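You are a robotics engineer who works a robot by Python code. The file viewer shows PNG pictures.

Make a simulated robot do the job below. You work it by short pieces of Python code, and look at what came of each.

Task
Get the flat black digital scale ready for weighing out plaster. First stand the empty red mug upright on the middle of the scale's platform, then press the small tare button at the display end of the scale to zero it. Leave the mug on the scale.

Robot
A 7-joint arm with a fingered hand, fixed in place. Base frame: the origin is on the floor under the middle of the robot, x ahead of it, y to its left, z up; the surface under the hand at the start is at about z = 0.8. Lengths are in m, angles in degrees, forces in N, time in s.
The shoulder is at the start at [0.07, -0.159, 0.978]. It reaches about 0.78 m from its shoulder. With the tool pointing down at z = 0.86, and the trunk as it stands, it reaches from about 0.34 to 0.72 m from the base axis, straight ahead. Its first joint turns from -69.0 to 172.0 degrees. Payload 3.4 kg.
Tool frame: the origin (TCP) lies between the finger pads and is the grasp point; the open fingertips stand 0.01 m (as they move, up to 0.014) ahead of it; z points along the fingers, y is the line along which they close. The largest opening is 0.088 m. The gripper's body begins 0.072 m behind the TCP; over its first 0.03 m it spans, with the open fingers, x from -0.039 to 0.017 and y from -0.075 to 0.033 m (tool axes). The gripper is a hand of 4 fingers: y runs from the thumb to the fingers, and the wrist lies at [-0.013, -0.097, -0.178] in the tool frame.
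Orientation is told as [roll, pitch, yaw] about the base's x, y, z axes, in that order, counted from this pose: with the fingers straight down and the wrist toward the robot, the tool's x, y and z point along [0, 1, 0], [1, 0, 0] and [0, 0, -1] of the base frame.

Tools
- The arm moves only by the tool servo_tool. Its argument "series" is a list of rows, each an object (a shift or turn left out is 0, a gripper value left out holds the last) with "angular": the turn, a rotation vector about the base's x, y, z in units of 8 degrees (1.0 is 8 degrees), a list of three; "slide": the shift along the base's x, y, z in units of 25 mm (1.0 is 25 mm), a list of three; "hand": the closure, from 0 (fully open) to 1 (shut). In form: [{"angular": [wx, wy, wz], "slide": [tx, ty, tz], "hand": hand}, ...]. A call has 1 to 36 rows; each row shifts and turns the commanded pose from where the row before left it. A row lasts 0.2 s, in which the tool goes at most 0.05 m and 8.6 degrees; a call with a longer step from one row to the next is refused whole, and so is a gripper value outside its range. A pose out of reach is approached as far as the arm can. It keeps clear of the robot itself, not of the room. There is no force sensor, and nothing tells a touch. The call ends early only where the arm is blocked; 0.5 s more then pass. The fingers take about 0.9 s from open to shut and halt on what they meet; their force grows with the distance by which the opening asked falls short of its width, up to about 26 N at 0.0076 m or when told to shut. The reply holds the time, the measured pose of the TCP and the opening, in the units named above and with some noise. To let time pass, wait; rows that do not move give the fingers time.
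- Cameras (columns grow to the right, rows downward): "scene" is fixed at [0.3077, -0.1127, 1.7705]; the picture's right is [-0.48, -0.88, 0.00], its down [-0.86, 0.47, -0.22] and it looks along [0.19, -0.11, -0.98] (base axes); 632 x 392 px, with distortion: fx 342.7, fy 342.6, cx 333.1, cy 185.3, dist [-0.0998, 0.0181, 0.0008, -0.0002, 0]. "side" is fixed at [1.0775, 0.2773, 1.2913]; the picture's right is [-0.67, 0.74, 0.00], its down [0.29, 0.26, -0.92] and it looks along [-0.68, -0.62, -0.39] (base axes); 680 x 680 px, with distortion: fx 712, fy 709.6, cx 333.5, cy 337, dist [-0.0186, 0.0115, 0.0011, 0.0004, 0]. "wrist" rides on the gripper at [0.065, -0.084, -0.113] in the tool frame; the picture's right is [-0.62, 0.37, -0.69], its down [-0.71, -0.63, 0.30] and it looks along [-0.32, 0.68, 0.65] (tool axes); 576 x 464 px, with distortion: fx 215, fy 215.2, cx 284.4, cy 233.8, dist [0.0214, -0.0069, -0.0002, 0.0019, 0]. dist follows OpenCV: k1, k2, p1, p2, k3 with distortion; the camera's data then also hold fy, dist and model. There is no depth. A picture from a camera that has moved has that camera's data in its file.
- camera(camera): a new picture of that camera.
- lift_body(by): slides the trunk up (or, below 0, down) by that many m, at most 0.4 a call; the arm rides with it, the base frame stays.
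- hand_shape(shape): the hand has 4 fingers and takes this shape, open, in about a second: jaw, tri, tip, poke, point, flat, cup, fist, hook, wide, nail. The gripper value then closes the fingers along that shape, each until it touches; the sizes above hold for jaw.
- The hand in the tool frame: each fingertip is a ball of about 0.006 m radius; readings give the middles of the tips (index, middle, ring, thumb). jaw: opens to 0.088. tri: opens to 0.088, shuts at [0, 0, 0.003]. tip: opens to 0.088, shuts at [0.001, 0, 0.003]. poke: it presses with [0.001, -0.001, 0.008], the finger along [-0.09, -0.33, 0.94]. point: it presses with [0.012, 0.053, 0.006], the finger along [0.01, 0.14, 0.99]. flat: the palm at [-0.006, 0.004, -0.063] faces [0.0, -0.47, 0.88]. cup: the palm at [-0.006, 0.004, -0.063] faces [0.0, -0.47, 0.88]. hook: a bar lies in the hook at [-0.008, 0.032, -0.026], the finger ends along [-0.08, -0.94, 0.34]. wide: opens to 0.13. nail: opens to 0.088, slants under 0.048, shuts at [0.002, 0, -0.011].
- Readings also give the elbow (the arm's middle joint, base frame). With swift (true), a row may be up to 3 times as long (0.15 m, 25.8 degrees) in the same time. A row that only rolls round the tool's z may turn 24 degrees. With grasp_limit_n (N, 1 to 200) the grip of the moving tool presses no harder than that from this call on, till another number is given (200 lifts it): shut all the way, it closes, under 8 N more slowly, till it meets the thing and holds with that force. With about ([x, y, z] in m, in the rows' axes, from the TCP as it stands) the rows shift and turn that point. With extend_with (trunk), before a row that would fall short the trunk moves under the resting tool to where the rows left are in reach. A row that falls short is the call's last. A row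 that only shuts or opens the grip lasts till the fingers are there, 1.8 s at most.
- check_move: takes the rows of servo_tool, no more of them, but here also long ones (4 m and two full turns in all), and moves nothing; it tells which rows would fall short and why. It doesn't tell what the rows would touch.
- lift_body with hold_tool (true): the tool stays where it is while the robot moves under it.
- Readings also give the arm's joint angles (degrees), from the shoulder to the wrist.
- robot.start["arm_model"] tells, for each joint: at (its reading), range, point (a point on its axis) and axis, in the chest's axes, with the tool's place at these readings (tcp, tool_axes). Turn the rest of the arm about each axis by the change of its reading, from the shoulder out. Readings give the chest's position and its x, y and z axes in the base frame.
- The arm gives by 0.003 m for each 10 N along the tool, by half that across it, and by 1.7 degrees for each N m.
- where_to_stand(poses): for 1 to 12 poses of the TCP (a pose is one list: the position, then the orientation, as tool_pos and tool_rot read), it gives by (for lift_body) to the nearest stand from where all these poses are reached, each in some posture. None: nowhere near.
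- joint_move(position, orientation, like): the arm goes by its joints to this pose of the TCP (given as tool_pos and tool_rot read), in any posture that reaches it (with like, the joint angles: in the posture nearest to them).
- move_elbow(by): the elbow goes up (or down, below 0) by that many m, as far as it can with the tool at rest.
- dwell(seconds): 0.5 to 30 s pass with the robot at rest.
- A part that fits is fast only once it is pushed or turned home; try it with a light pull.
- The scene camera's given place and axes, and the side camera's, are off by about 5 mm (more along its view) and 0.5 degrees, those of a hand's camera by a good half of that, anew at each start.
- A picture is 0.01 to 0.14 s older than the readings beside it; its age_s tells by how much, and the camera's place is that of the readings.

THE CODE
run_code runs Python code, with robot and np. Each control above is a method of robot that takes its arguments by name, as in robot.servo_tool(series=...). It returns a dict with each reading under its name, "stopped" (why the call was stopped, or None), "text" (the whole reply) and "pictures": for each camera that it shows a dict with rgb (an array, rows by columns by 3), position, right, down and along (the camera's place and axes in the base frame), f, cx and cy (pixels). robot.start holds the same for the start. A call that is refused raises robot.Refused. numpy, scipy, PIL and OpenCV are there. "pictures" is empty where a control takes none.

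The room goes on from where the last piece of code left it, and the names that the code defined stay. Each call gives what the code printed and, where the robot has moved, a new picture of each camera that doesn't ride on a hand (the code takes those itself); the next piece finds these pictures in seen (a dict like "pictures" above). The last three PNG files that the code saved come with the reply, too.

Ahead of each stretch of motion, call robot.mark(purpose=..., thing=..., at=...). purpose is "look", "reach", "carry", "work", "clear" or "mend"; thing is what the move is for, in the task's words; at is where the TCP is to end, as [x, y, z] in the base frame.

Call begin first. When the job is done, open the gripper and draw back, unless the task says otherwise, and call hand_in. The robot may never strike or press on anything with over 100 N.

Request:
begin()

```text
The code runs in /workdir/runs/start0.
t: 0.0
tool_pos: [0.3387, -0.2034, 1.0592]
tool_rot: [0.2, 0.0, 0.0]
finger_gap: 0.0875
shape: jaw
fingertips: [[0.0048, 0.0483, 0.0023], [-0.0087, 0.0496, 0.003], [-0.0231, 0.0506, 0.0001], [0.0008, -0.0499, 0.0008]]
joint angles: [157.3, 74.3, 78.5, 124.6, 106.9, 100.0, -129.1]
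elbow: [0.1137, -0.4209, 1.0678]
trunk travel left (down, up): [-0.6, 0.24]
chest position: [0.0005, -0.0021, 0.9779]
chest axes: [[1.0, -0.0002, 0.0], [0.0002, 1.0, 0.0015], [0.0, -0.0015, 1.0]]
at 0 s; pictures: scene, side
```

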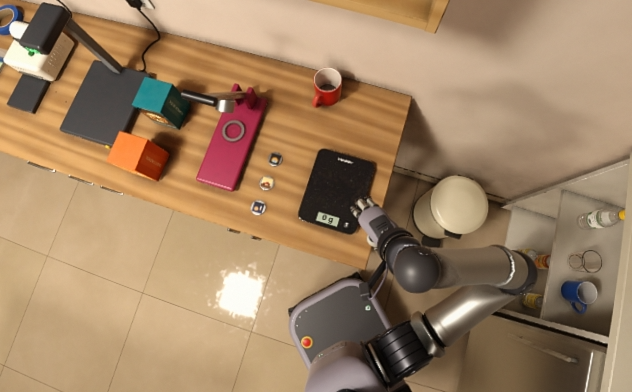

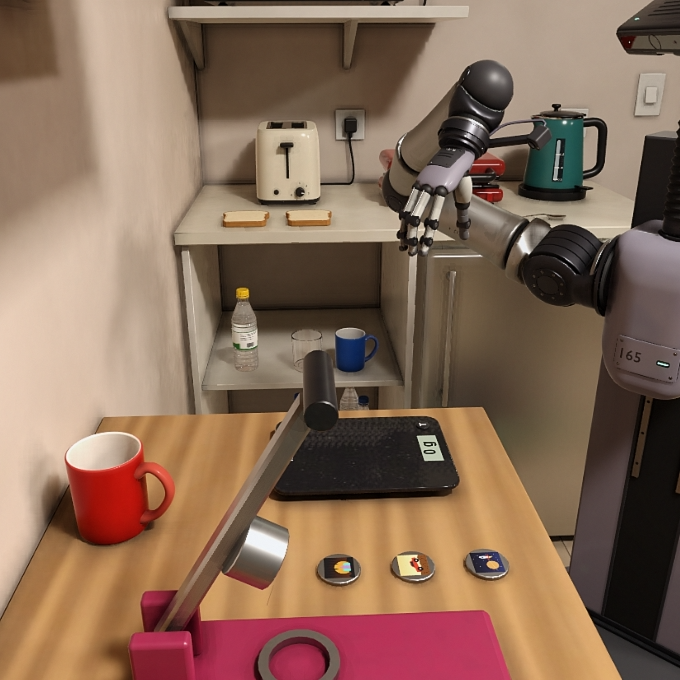

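```python
import numpy as np, cv2
from PIL import Image
print(robot.start.keys())
print(robot.start['arm_model'])
P={}
for c in ['scene','side','wrist']:
    r=robot.camera(camera=c)
    P[c]=r['pictures'][c]
    print(c,{k:v for k,v in P[c].items() if k!='rgb'})
def crop(p,x0,y0,x1,y1,s,name):
    im=Image.fromarray(p['rgb'][y0:y1,x0:x1]).resize(((x1-x0)*s,(y1-y0)*s),Image.BICUBIC); im.save(name)
crop(P['scene'],270,50,420,260,5,'a.png')
crop(P['side'],40,390,500,600,3,'b.png')
crop(P['wrist'],0,0,576,464,2,'c.png')
```

```text
dict_keys(['stopped', 'text', 't', 'tool_pos', 'tool_rot', 'finger_gap', 'shape', 'fingertips', 'joint angles', 'elbow', 'trunk travel left (down, up)', 'chest position', 'chest axes', 'pictures', 'arm_model'])
{'at': [157.31, 74.28, 78.54, 124.59, 106.85, 99.97, -129.06], 'range': [[-66.0, 170.0], [-23.0, 147.0], [-147.0, 147.0], [2.0, 144.0], [-164.0, 164.0], [-115.0, 115.0], [-172.0, 172.0]], 'point': [[0.07, -0.0906, 0.0004], [0.07, -0.1573, 0.0005], [0.0788, -0.238, 0.0216], [0.1149, -0.4188, 0.0935], [0.1628, -0.3655, 0.16], [0.2406, -0.2133, 0.2615], [0.2737, -0.2133, 0.2175]], 'axis': [[0.0, -1.0, 0.0015], [0.9226, -0.0006, -0.3857], [0.1045, -0.9622, 0.2514], [-0.8304, 0.0547, 0.5544], [0.3912, 0.7658, 0.5104], [-0.6204, 0.6291, -0.4684], [0.6018, -0.0012, -0.7987]], 'slides': [False, False, False, False, False, False, False], 'tcp': [0.3375, -0.201, 0.0836], 'tool_axes': [[-0.0003, 1.0, -0.0017], [1.0, 0.0003, 0.0], [0.0, -0.0017, -1.0]]}
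scene {'position': array([ 0.3077, -0.1127,  1.7705]), 'right': array([-0.4777, -0.8785,  0.    ]), 'down': array([-0.8568,  0.4659, -0.2209]), 'along': array([ 0.194 , -0.1055, -0.9753]), 'f': 342.7, 'cx': 333.1, 'cy': 185.3, 'fy': 342.6, 'dist': array([-0.0998,  0.0181,  0.0008, -0.0002,  0.    ]), 'model': 'radial', 'age_s': 0.075}
side {'position': array([1.0775, 0.2773, 1.2913]), 'right': array([-0.6706,  0.7418,  0.    ]), 'down': array([ 0.2856,  0.2582, -0.9229]), 'along': array([-0.6846, -0.6189, -0.385 ]), 'f': 712.0, 'cx': 333.5, 'cy': 337.0, 'fy': 709.6, 'dist': array([-0.0186,  0.0115,  0.0011,  0.0004,  0.    ]), 'model': 'radial', 'age_s': 0.097}
wrist {'position': array([ 0.2538, -0.1392,  1.1734]), 'right': array([ 0.3663, -0.6213,  0.6926]), 'down': array([-0.631 , -0.713 , -0.3059]), 'along': array([ 0.6839, -0.3249, -0.6532]), 'f': 215.0, 'cx': 284.4, 'cy': 233.8, 'fy': 215.2, 'dist': array([ 0.0214, -0.0069, -0.0002,  0.0019,  0.    ]), 'model': 'radial', 'age_s': 0.043}
at 0 s; pictures: a.png, b.png, c.png
```

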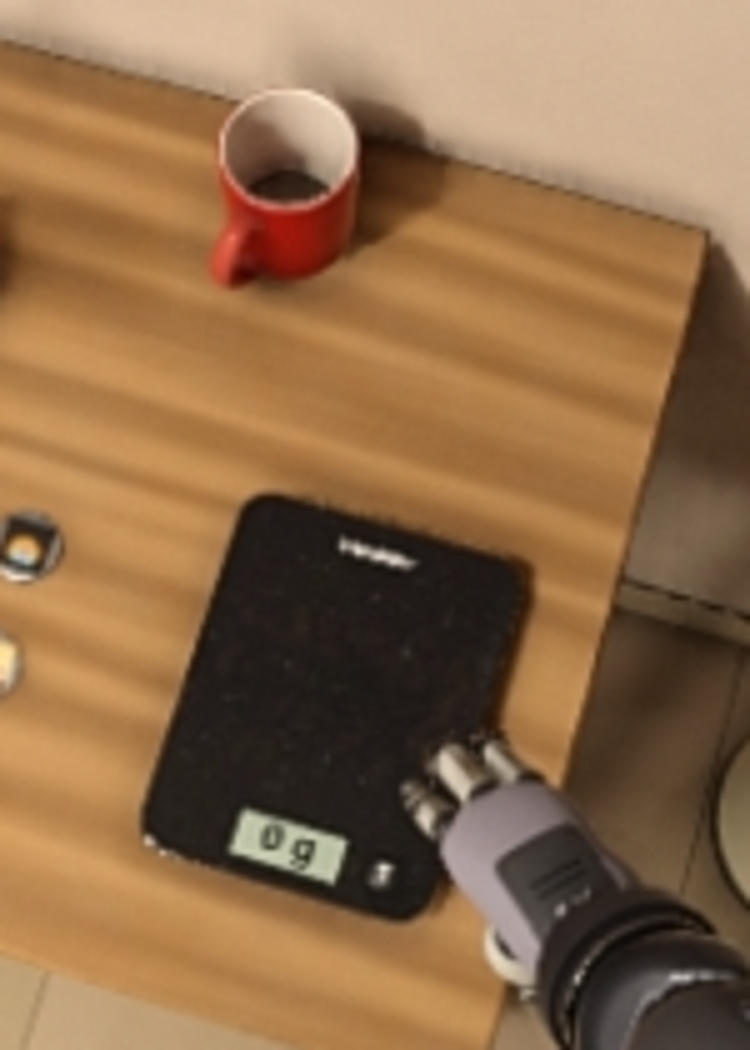

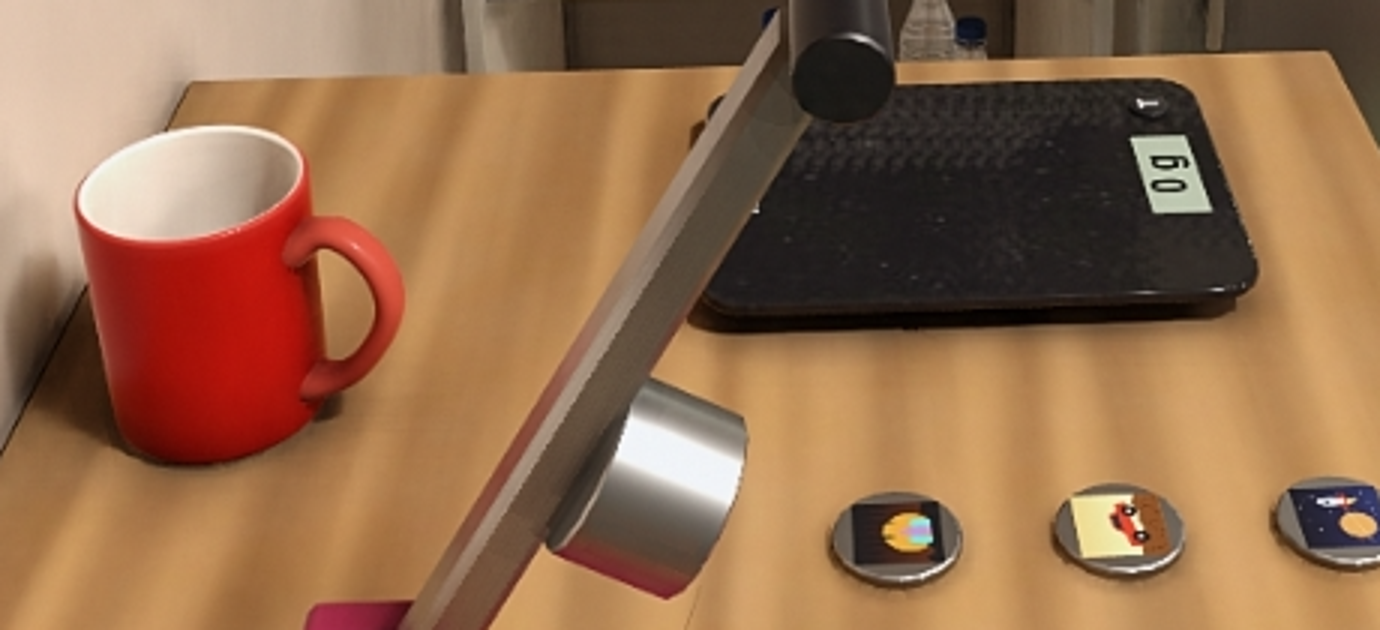

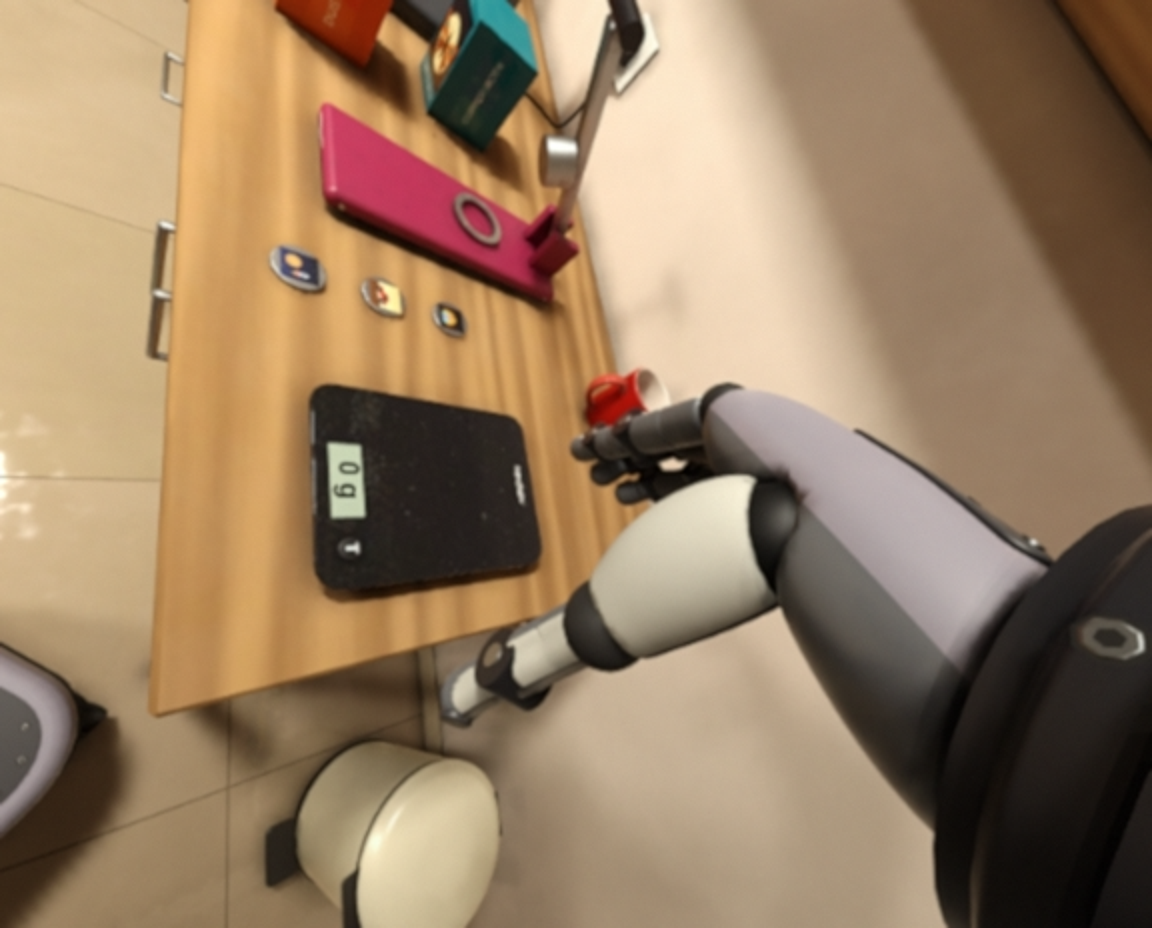

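```python
def K(p): return np.array([[p['f'],0,p['cx']],[0,p.get('fy',p['f']),p['cy']],[0,0,1.]])
def Rm(p): return np.array([p['right'],p['down'],p['along']],float)
def ray(p,u,v):
    x=cv2.undistortPointsIter(np.array([[[u,v]]],float),K(p),np.array(p['dist'],float),None,None,(3,50,1e-9))[0,0]
    d=Rm(p).T@np.array([x[0],x[1],1]); return np.array(p['position'],float),d/np.linalg.norm(d)
def proj(p,X):
    X=np.atleast_2d(np.array(X,float)); Xc=(X-p['position'])@Rm(p).T
    return cv2.projectPoints(Xc,np.zeros(3),np.zeros(3),K(p),np.array(p['dist'],float))[0][:,0]
def onz(p,u,v,z):
    o,d=ray(p,u,v); return o+d*(z-o[2])/d[2]
def tri(obs):
    A=np.zeros((3,3));b=np.zeros(3);rs=[]
    for p,u,v in obs:
        o,d=ray(p,u,v);M=np.eye(3)-np.outer(d,d);A+=M;b+=M@o;rs.append((o,M))
    X=np.linalg.solve(A,b); return X,[round(float(np.linalg.norm(M@(X-o))),4) for o,M in rs]
np.set_printoptions(precision=4,suppress=True)
def c2(x0,y0,s,u,v): return (x0+(u+.5)/s-.5,y0+(v+.5)/s-.5)
sc=lambda u,v:(P['scene'],*c2(270,50,5,u,v))
sd=lambda u,v:(P['side'],*c2(40,390,3,u,v))
wr=lambda u,v:(P['wrist'],*c2(0,0,2,u,v))
print('button',tri([sc(380,874),sd(1147,104),wr(350,548)]))
print('disp a',tri([sc(244,808),sd(1152,213),wr(361,443)]))
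print('disp b',tri([sc(350,835),sd(1130,137),wr(366,517)]))
print('disp c',tri([sc(335,885),sd(1184,135),wr(331,519)]))
print('disp d',tri([sc(229,852),sd(1212,212),wr(327,443)]))
print('table corner far',tri([sc(708,232),sd(190,82)]))
print('table corner near',tri([sd(1328,51),wr(155,714)]))
print('badge',tri([sc(27,545),sd(897,535),wr(450,319)]))
print('mug rim',tri([sc(289,149),sd(191,182)]))
crop(P['scene'],300,55,360,120,14,'a.png')
crop(P['side'],50,415,190,560,7,'b.png')
crop(P['wrist'],140,170,350,310,6,'c.png')
```

```text
button (array([ 0.3823, -0.1904,  0.8181]), [0.0026, 0.0016, 0.0042])
disp a (array([ 0.4524, -0.1387,  0.818 ]), [0.0053, 0.0008, 0.0057])
disp b (array([ 0.4089, -0.1834,  0.8165]), [0.0056, 0.0011, 0.0046])
disp c (array([ 0.3898, -0.1653,  0.816 ]), [0.003, 0.0015, 0.0042])
disp d (array([ 0.4338, -0.1212,  0.8166]), [0.0037, 0.0014, 0.0049])
table corner far (array([ 0.636 , -0.57  ,  0.7942]), [0.0023, 0.0023])
table corner near (array([ 0.2493, -0.1755,  0.7975]), [0.0025, 0.0025])
badge (array([ 0.6531, -0.0989,  0.8043]), [0.0062, 0.0006, 0.0063])
mug rim (array([ 0.7613, -0.3402,  0.8913]), [0.0023, 0.0023])
at 0 s; pictures: a.png, b.png, c.png
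```

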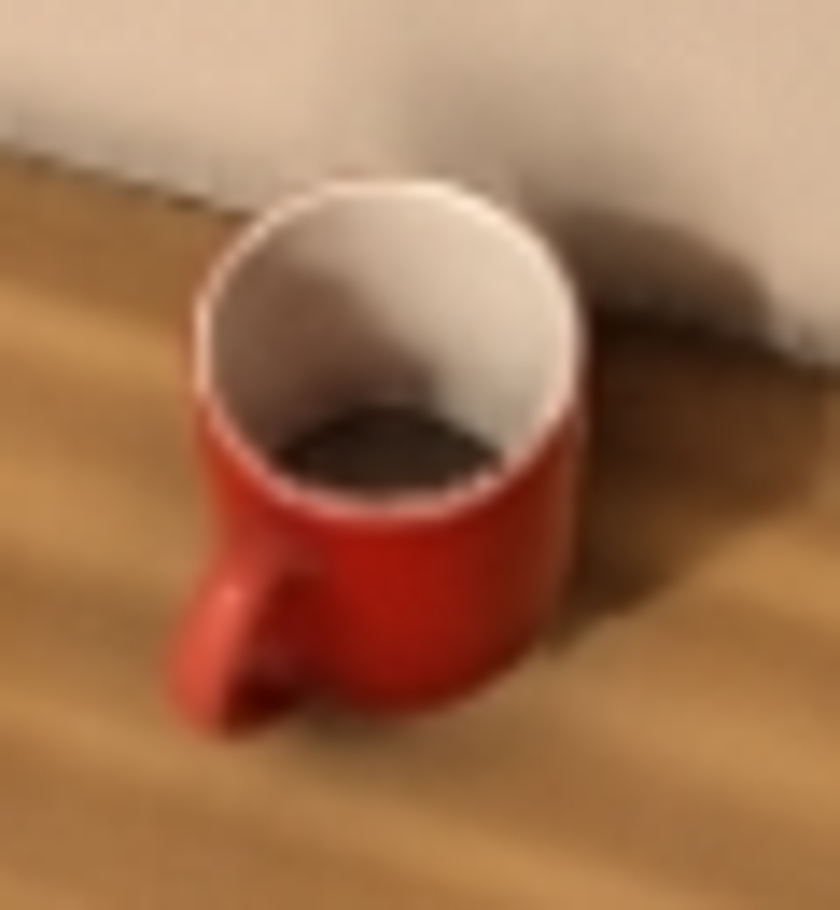

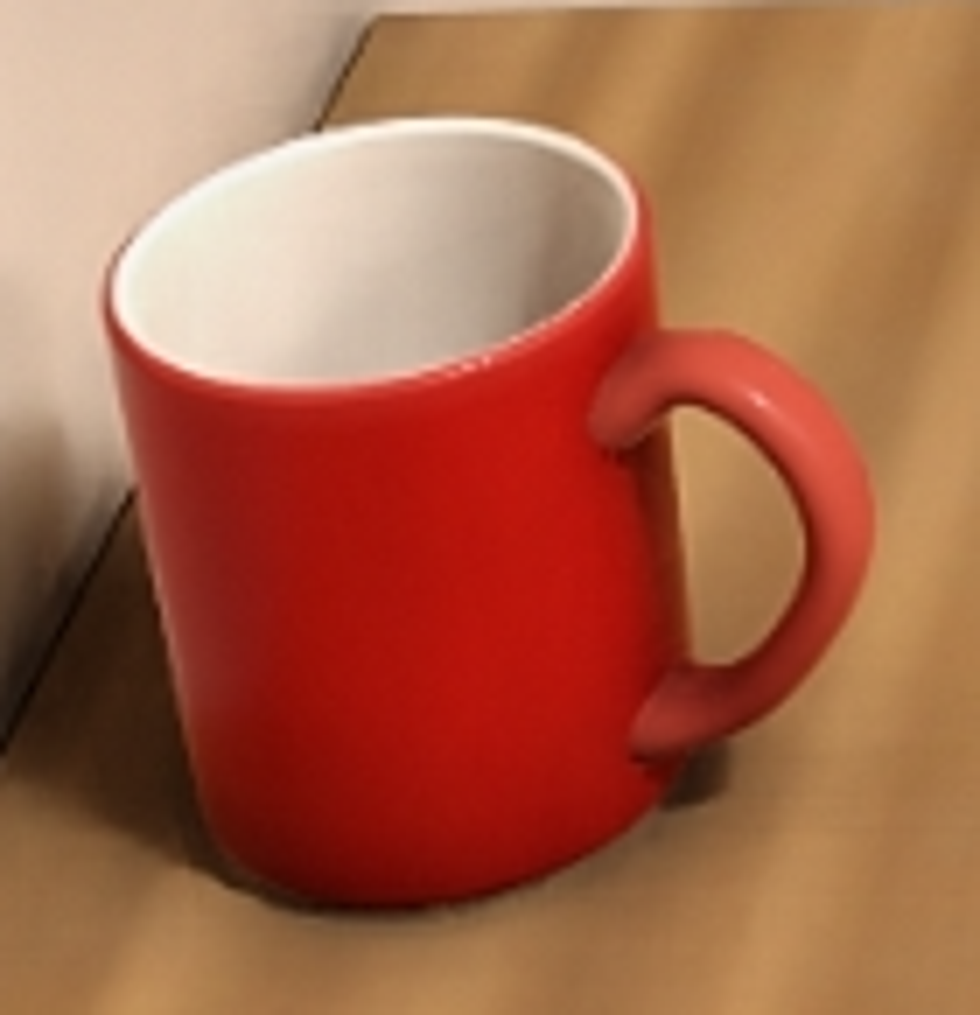

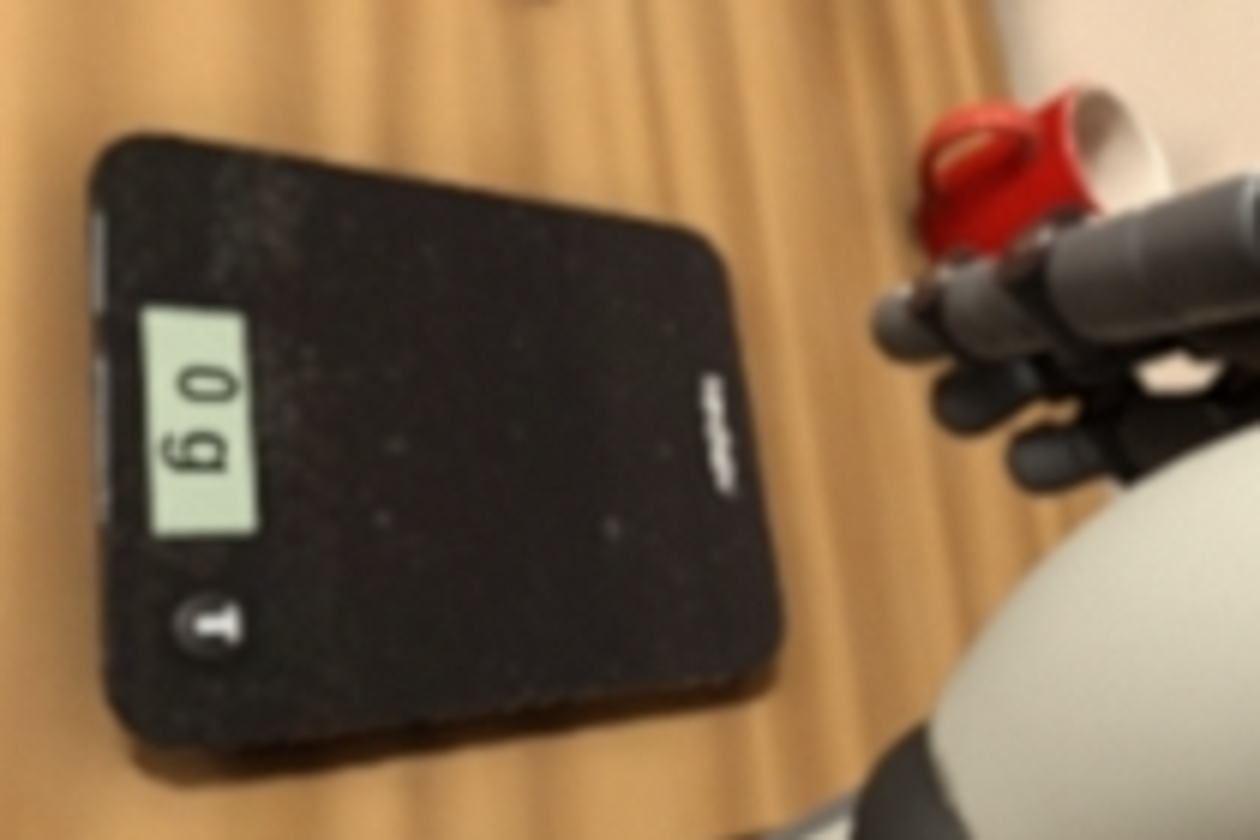

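```python
from scipy.spatial.transform import Rotation as Rot
R0=np.array([[0,1,0],[1,0,0],[0,0,-1.]]).T
def Rtool(rpy): return Rot.from_euler('xyz',rpy,degrees=True).as_matrix()@R0
def tips(r): return np.array(r['tool_pos'])+np.array(r['fingertips'])@Rtool(r['tool_rot']).T
def show(p,x0,y0,x1,y1,s,name,pts=None,rad=2):
    im=np.array(Image.fromarray(p['rgb'][y0:y1,x0:x1]).resize(((x1-x0)*s,(y1-y0)*s),Image.BICUBIC))
    if pts is not None:
        for u,v in proj(p,pts):
            cv2.circle(im,(int(round((u-x0+.5)*s-.5)),int(round((v-y0+.5)*s-.5))),rad,(0,255,0),-1)
    Image.fromarray(im).save(name)
T=tips(robot.start);print(T)
# average several still frames to cut the grain
for c in ['scene','side','wrist']:
    ims=[robot.camera(camera=c)['pictures'][c]['rgb'].astype(float) for i in range(5)]
    P[c]['rgb']=np.mean(ims,0).round().astype(np.uint8)
show(P['side'],380,170,490,270,9,'a.png',T)
show(P['scene'],240,135,400,275,7,'b.png',T)
show(P['wrist'],200,190,360,380,6,'c.png',T)
```

```text
[[ 0.387  -0.1986  1.0569]
 [ 0.3883 -0.2121  1.0562]
 [ 0.3893 -0.2265  1.059 ]
 [ 0.2888 -0.2026  1.0584]]
at 0 s; pictures: a.png, b.png, c.png
```

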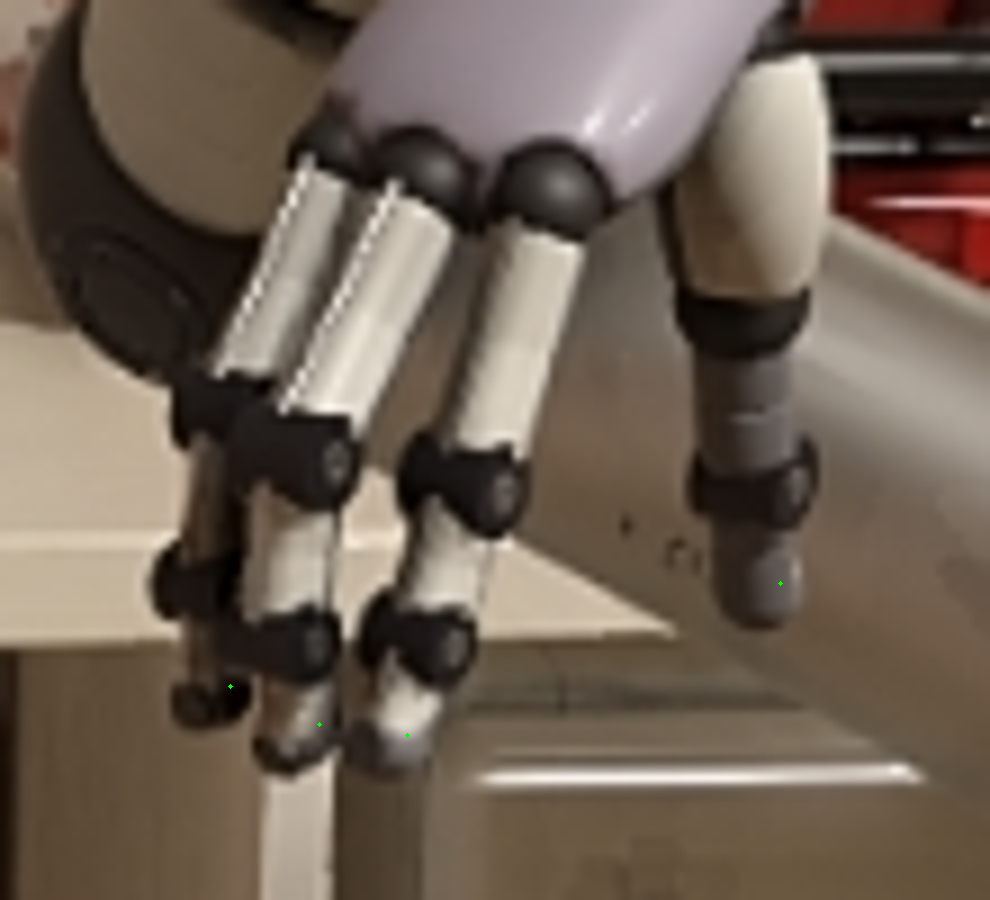

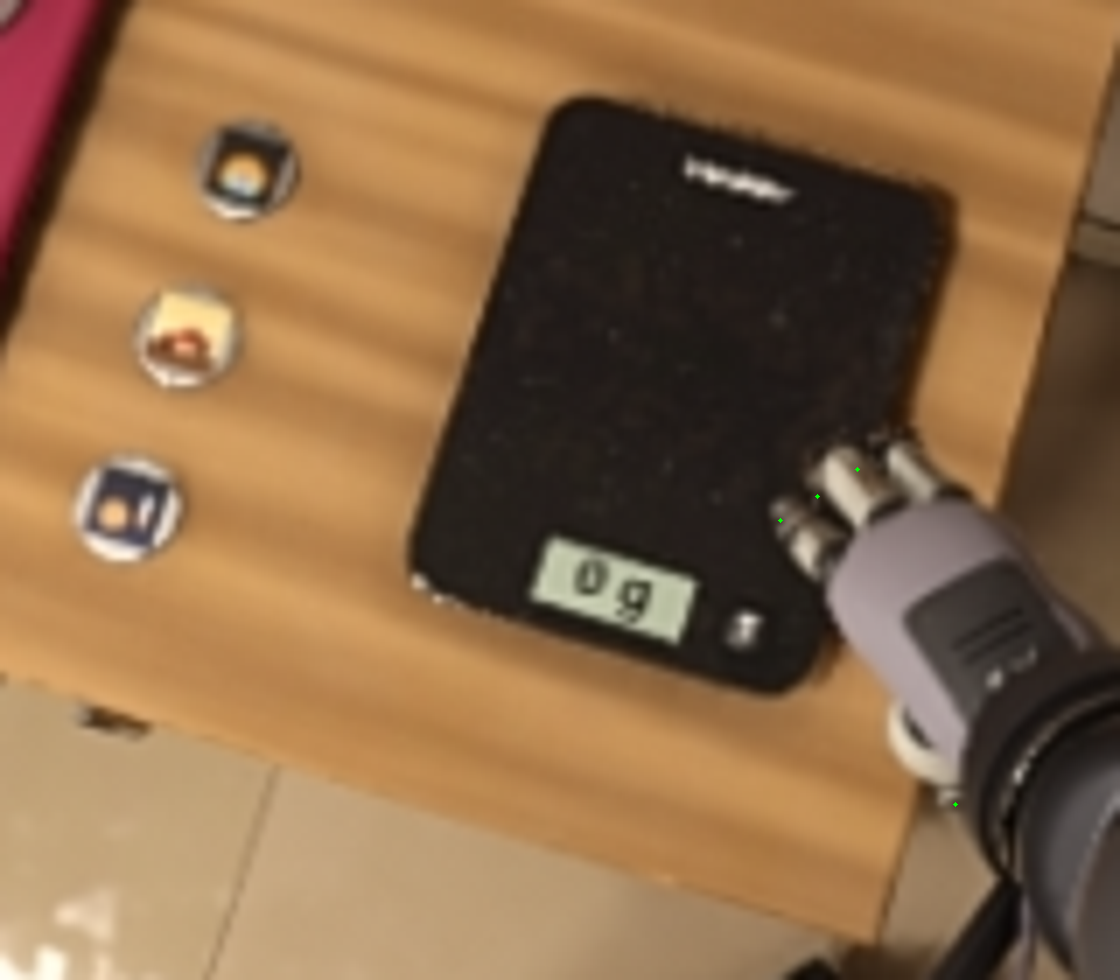

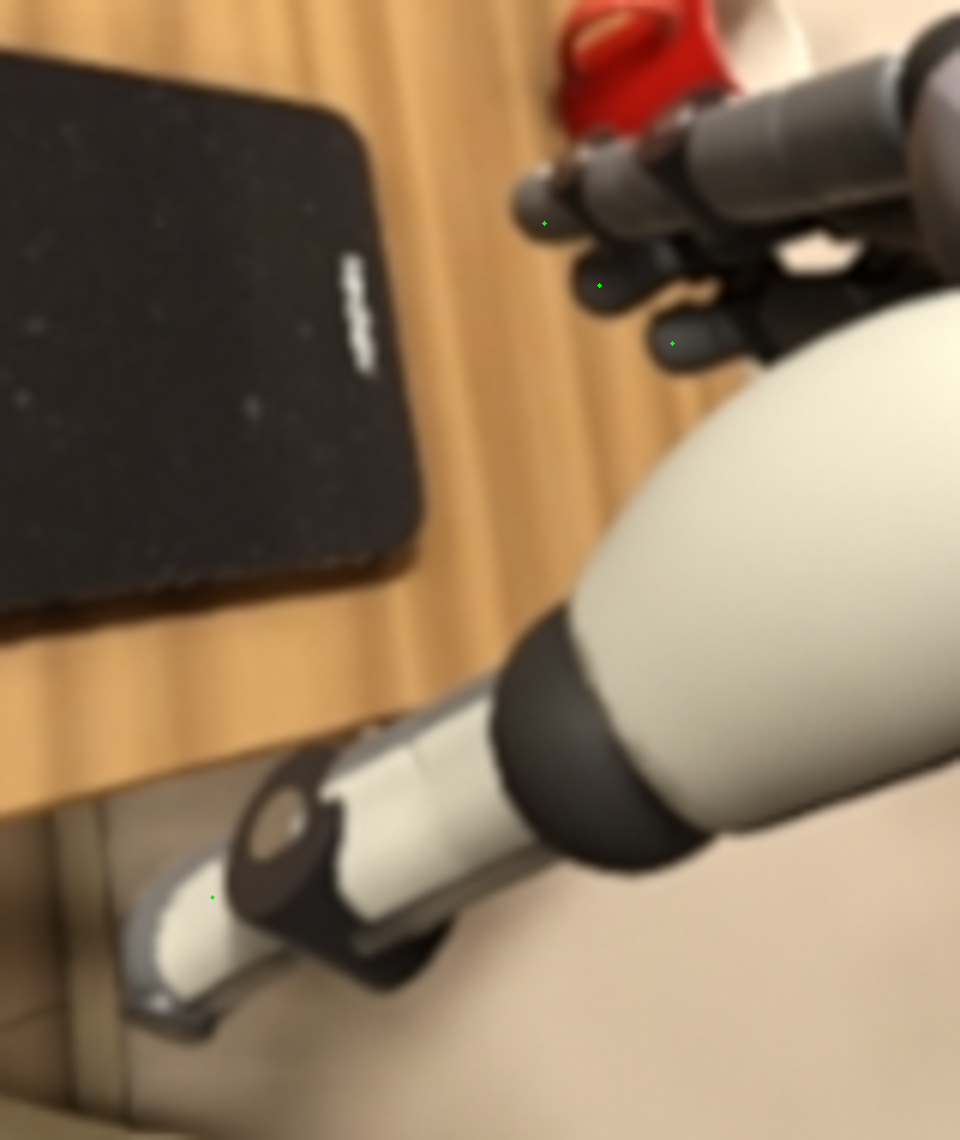

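```python
show(P['side'],260,400,520,590,5,'a.png')
show(P['wrist'],60,40,300,370,4,'b.png')
show(P['scene'],180,70,420,280,5,'c.png')
```

```text
at 0 s; pictures: a.png, b.png, c.png
```

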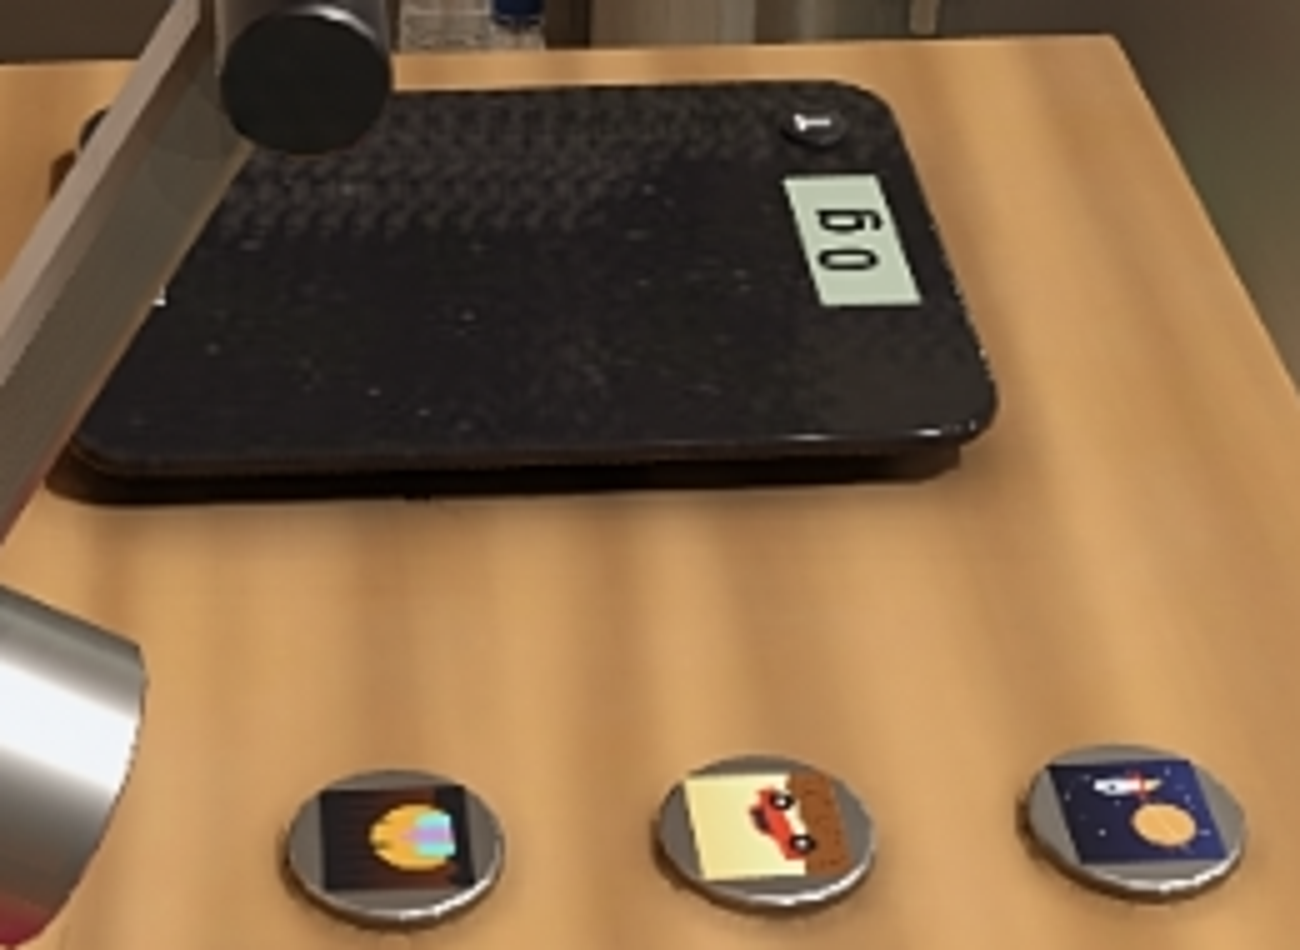

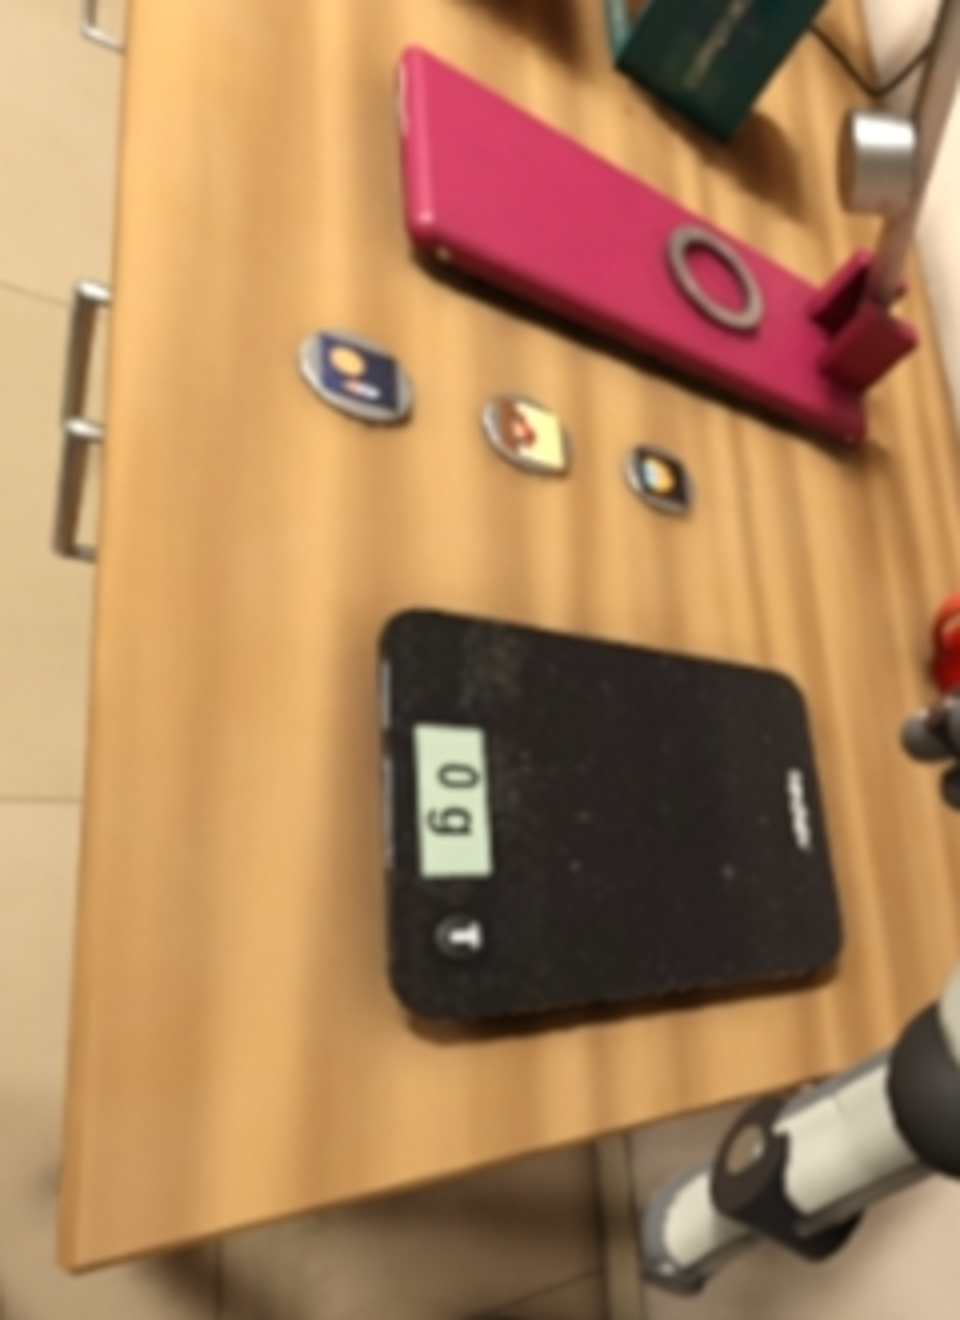

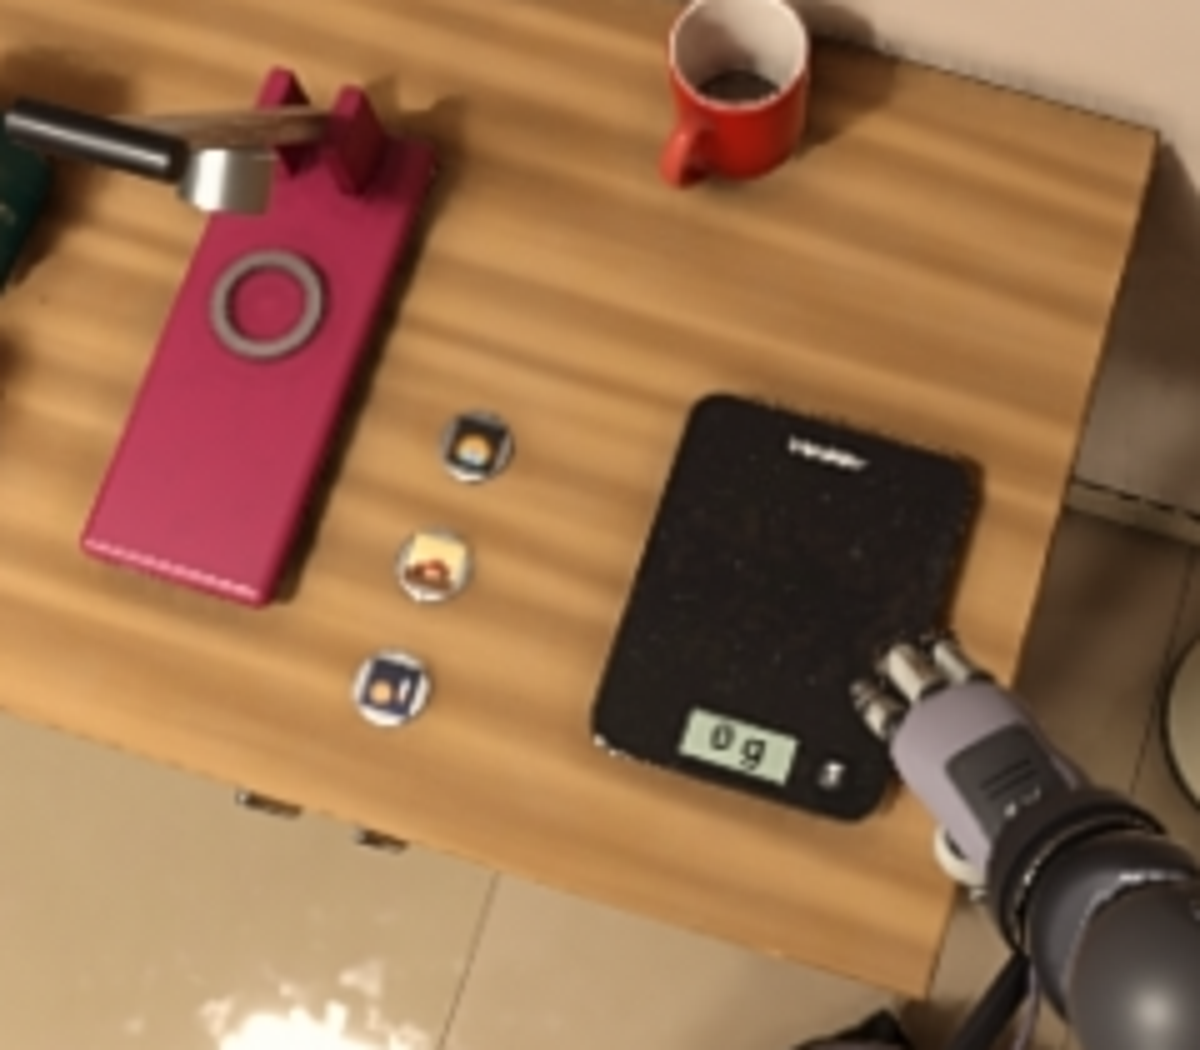

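```python
from scipy.optimize import least_squares
S=lambda u,v:('side',*c2(260,400,5,u,v))
W=lambda u,v:('wrist',*c2(60,40,4,u,v))
C=lambda u,v:('scene',*c2(180,70,5,u,v))
C7=lambda u,v:('scene',*c2(240,135,7,u,v))
LM={
'button':[S(813,122),W(463,936),C7(745,628)],
'da':[S(823,304),W(483,727),C7(550,536)],
'db':[S(783,178),W(492,874),C7(697,577)],
'dc':[S(877,175),W(422,877),C7(680,644)],
'dd':[S(921,303),W(415,725),C7(529,599)],
'b1':[S(396,837),W(660,479),C7(246,168)],
'b2':[S(768,824),W(528,432),C7(187,334)],
'b3':[S(1137,811),W(356,374),C7(128,506)],
'moon':[S(1164,826),W(346,361),C7(115,514)],
'tnear':[S(1114,35),W(70,1272),C7(876,946)],
'tfar':[('side',*c2(50,415,7,374,17)),C(1158,130)],
'ring':[W(714,277),C(267,304),('side',298.7,657.5)],
}
Hs=lambda u,v:('side',*c2(380,170,9,u,v))
Hw=lambda u,v:('wrist',*c2(200,190,6,u,v))
FIX=[(T[0],Hs(392,738),1.0),(T[1],Hs(295,735),1.0),(T[2],Hs(207,695),1.0),(T[3],Hs(757,588),1.0),
     (T[0],Hw(548,207),1.5),(T[1],Hw(606,280),1.5),(T[2],Hw(682,340),1.5),(T[0],C7(788,515),1.0)]
cams=['scene','side','wrist']
def adj(p,d):
    q=dict(p);R=Rm(p);U,_,Vt=np.linalg.svd(R);R=U@Vt
    R=R@Rot.from_rotvec(d[3:]).as_matrix().T
    q['position']=np.array(p['position'])+d[:3];q['right'],q['down'],q['along']=R;return q
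names=list(LM)
X0=np.array([tri([(P[c],u,v) for c,u,v in LM[n]])[0] for n in names])
sig={'scene':(.004,.005),'side':(.004,.005),'wrist':(.002,.004)}
def res(x):
    Q={c:adj(P[c],x[6*i:6*i+6]) for i,c in enumerate(cams)};X=x[18:].reshape(-1,3);r=[]
    for n,Xi in zip(names,X):
        for c,u,v in LM[n]: r+=list((proj(Q[c],Xi)[0]-[u,v])/(0.4 if n not in('tnear','tfar','ring') else 0.9))
    for Xi,(c,u,v),s in FIX: r+=list((proj(Q[c],Xi)[0]-[u,v])/s)
    for i,c in enumerate(cams): r+=list(x[6*i:6*i+3]/sig[c][0])+list(x[6*i+3:6*i+6]/sig[c][1])
    D=dict(zip(names,X))
    r+=[(D['tnear'][2]-D['tfar'][2])/.001,(D['b1'][2]-D['b3'][2])/.0005,(D['b1'][2]-D['b2'][2])/.0005,(D['da'][2]-D['db'][2])/.0003,(D['dd'][2]-D['dc'][2])/.0003,(D['da'][2]-D['dd'][2])/.0003]
    return np.array(r)
o=least_squares(res,np.r_[np.zeros(18),X0.ravel()],x_scale=0.005)
print(o.cost,len(o.fun));DC={c:o.x[6*i:6*i+6] for i,c in enumerate(cams)};print(DC)
L=dict(zip(names,o.x[18:].reshape(-1,3)))
for n in names:print(n,L[n])
Q={c:adj(P[c],DC[c]) for c in cams}
print(np.round(o.fun,1))
```

```text
14.63974085344824 110
{'scene': array([ 0.0003,  0.0008, -0.0009,  0.005 ,  0.0013,  0.0054]), 'side': array([ 0.0001,  0.0043,  0.0011, -0.0006,  0.0008,  0.0007]), 'wrist': array([ 0.0014, -0.0004, -0.0031, -0.0034, -0.0002, -0.0068])}
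button [ 0.3814 -0.1887  0.8202]
da [ 0.4514 -0.1363  0.8183]
db [ 0.4077 -0.1802  0.8182]
dc [ 0.3892 -0.1627  0.818 ]
dd [ 0.4332 -0.1191  0.8181]
b1 [ 0.6514 -0.0971  0.8046]
b2 [ 0.5985 -0.0437  0.8047]
b3 [0.545  0.0095 0.8046]
moon [0.5454 0.0158 0.8047]
tnear [ 0.2487 -0.1752  0.7984]
tfar [ 0.6375 -0.5603  0.7983]
ring [ 0.7785 -0.0268  0.8336]
[ 0.5  0.2  0.3 -0.1  0.7 -0.2 -0.9  0.9 -1.1  1.  -0.8  0.  -0.9 -0.5
 -0.4 -0.5 -0.2  1.1  0.2 -0.5 -0.1 -0.1 -0.1 -0.8  0.6 -0.4  0.2 -0.3
  0.6 -1.  -0.1 -0.2  0.1 -0.6  0.2  0.3  0.   0.2  0.1  0.2  0.1  0.4
  0.4  0.1  0.9  0.3 -0.2  0.6  0.1 -0.1  0.1  0.4 -0.6 -0.  -0.   0.2
 -0.1  0.1 -0.1 -0.3 -0.2 -0.3 -0.4  0.3  0.5  0.1  0.1 -0.   0.2  0.1
 -0.8  0.6  0.3 -0.3  0.2 -0.1  0.2  0.5  0.   0.6 -0.2 -0.5 -0.5 -0.7
  0.8 -0.5  0.1  0.2 -0.2  1.   0.3  1.1  0.   1.1  0.3 -0.1  0.2  0.1
  0.7 -0.2 -1.6 -0.8 -0.1 -1.7  0.2 -0.1 -0.3  0.2  0.3  0.6]
at 0 s; pictures: none, as the robot has not moved
```

```python
ZT=0.7985; ZS=0.8181
# rim (white inner edge) points
M7=lambda u,v:c2(50,415,7,u,v)
M14=lambda u,v:c2(300,55,14,u,v)
rs=[M7(*a) for a in [(112,290),(150,222),(230,163),(330,128),(450,118),(560,133),(620,172),(638,215),(600,285),(520,338),(420,373),(300,386),(200,372),(135,335)]]
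rc=[M14(*a) for a in [(200,345),(225,270),(290,208),(385,183),(480,205),(550,262),(577,345),(550,432),(480,490),(385,510),(290,492),(222,425)]]
def rr(x):
    return [np.linalg.norm(onz(Q[c],u,v,x[2])[:2]-x[:2])-x[3] for c,pts in (('side',rs),('scene',rc)) for u,v in pts]
o=least_squares(rr,[.76,-.34,.89,.037]);print(o.x,np.abs(o.fun).max());MUG=o.x
# silhouette radius
for a in [(104,300),(135,480),(170,650),(200,800),(652,215),(660,310),(676,480),(690,640)]:
    oo,d=ray(Q['side'],*M7(*a));n=np.array([-d[1],d[0]])/np.hypot(d[0],d[1]);t=((MUG[:2]-oo[:2])@d[:2])/(d[:2]@d[:2])
    print(a,round(n@(oo[:2]-MUG[:2]),4),round(oo[2]+t*d[2],3))
print('handle',tri([(Q['side'],*M7(842,520)),(Q['scene'],*M14(198,665))]))
def circ(c,r,z,n=40): 
    a=np.linspace(0,2*np.pi,n,endpoint=False);return np.c_[c[0]+r*np.cos(a),c[1]+r*np.sin(a),np.full(n,z)]
show(Q['side'],50,415,190,560,7,'a.png',np.r_[circ(MUG,.04,MUG[2]),circ(MUG,.04,ZT)])
def rect(p,z,c,half,mm=4):
    n=int(half*2000*mm);g=(np.arange(n)+.5)/n*2*half-half
    X=np.stack([c[0]-g[:,None]+0*g[None,:],c[1]-g[None,:]+0*g[:,None],np.full((n,n),z)],-1).reshape(-1,3)
    uv=proj(p,X).reshape(n,n,2).astype(np.float32);return cv2.remap(p['rgb'],uv[...,0],uv[...,1],cv2.INTER_CUBIC)
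im=np.concatenate([rect(Q[c],ZS,(.48,-.21),.15,2) for c in cams],1);Image.fromarray(im).save('b.png')
print('lever',tri([(Q['side'],321,415),(Q['scene'],*c2(180,70,5,12,120))]),tri([(Q['side'],316,356),(Q['scene'],*c2(180,70,5,178,160))]))
```

```text
[ 0.7612 -0.3326  0.8943  0.038 ] 0.001344273991990358
(104, 300) 0.0391 0.894
(135, 480) 0.0391 0.863
(170, 650) 0.0382 0.832
(200, 800) 0.0376 0.803
(652, 215) -0.0403 0.892
(660, 310) -0.0398 0.875
(676, 480) -0.0391 0.844
(690, 640) -0.0383 0.814
handle (array([ 0.7299, -0.2694,  0.8597]), [0.0037, 0.0037])
lever (array([0.7954, 0.0173, 1.079 ]), [0.0012, 0.0012]) (array([ 0.737 , -0.0425,  1.0816]), [0.001, 0.001])
at 0 s; pictures: a.png, b.png
```

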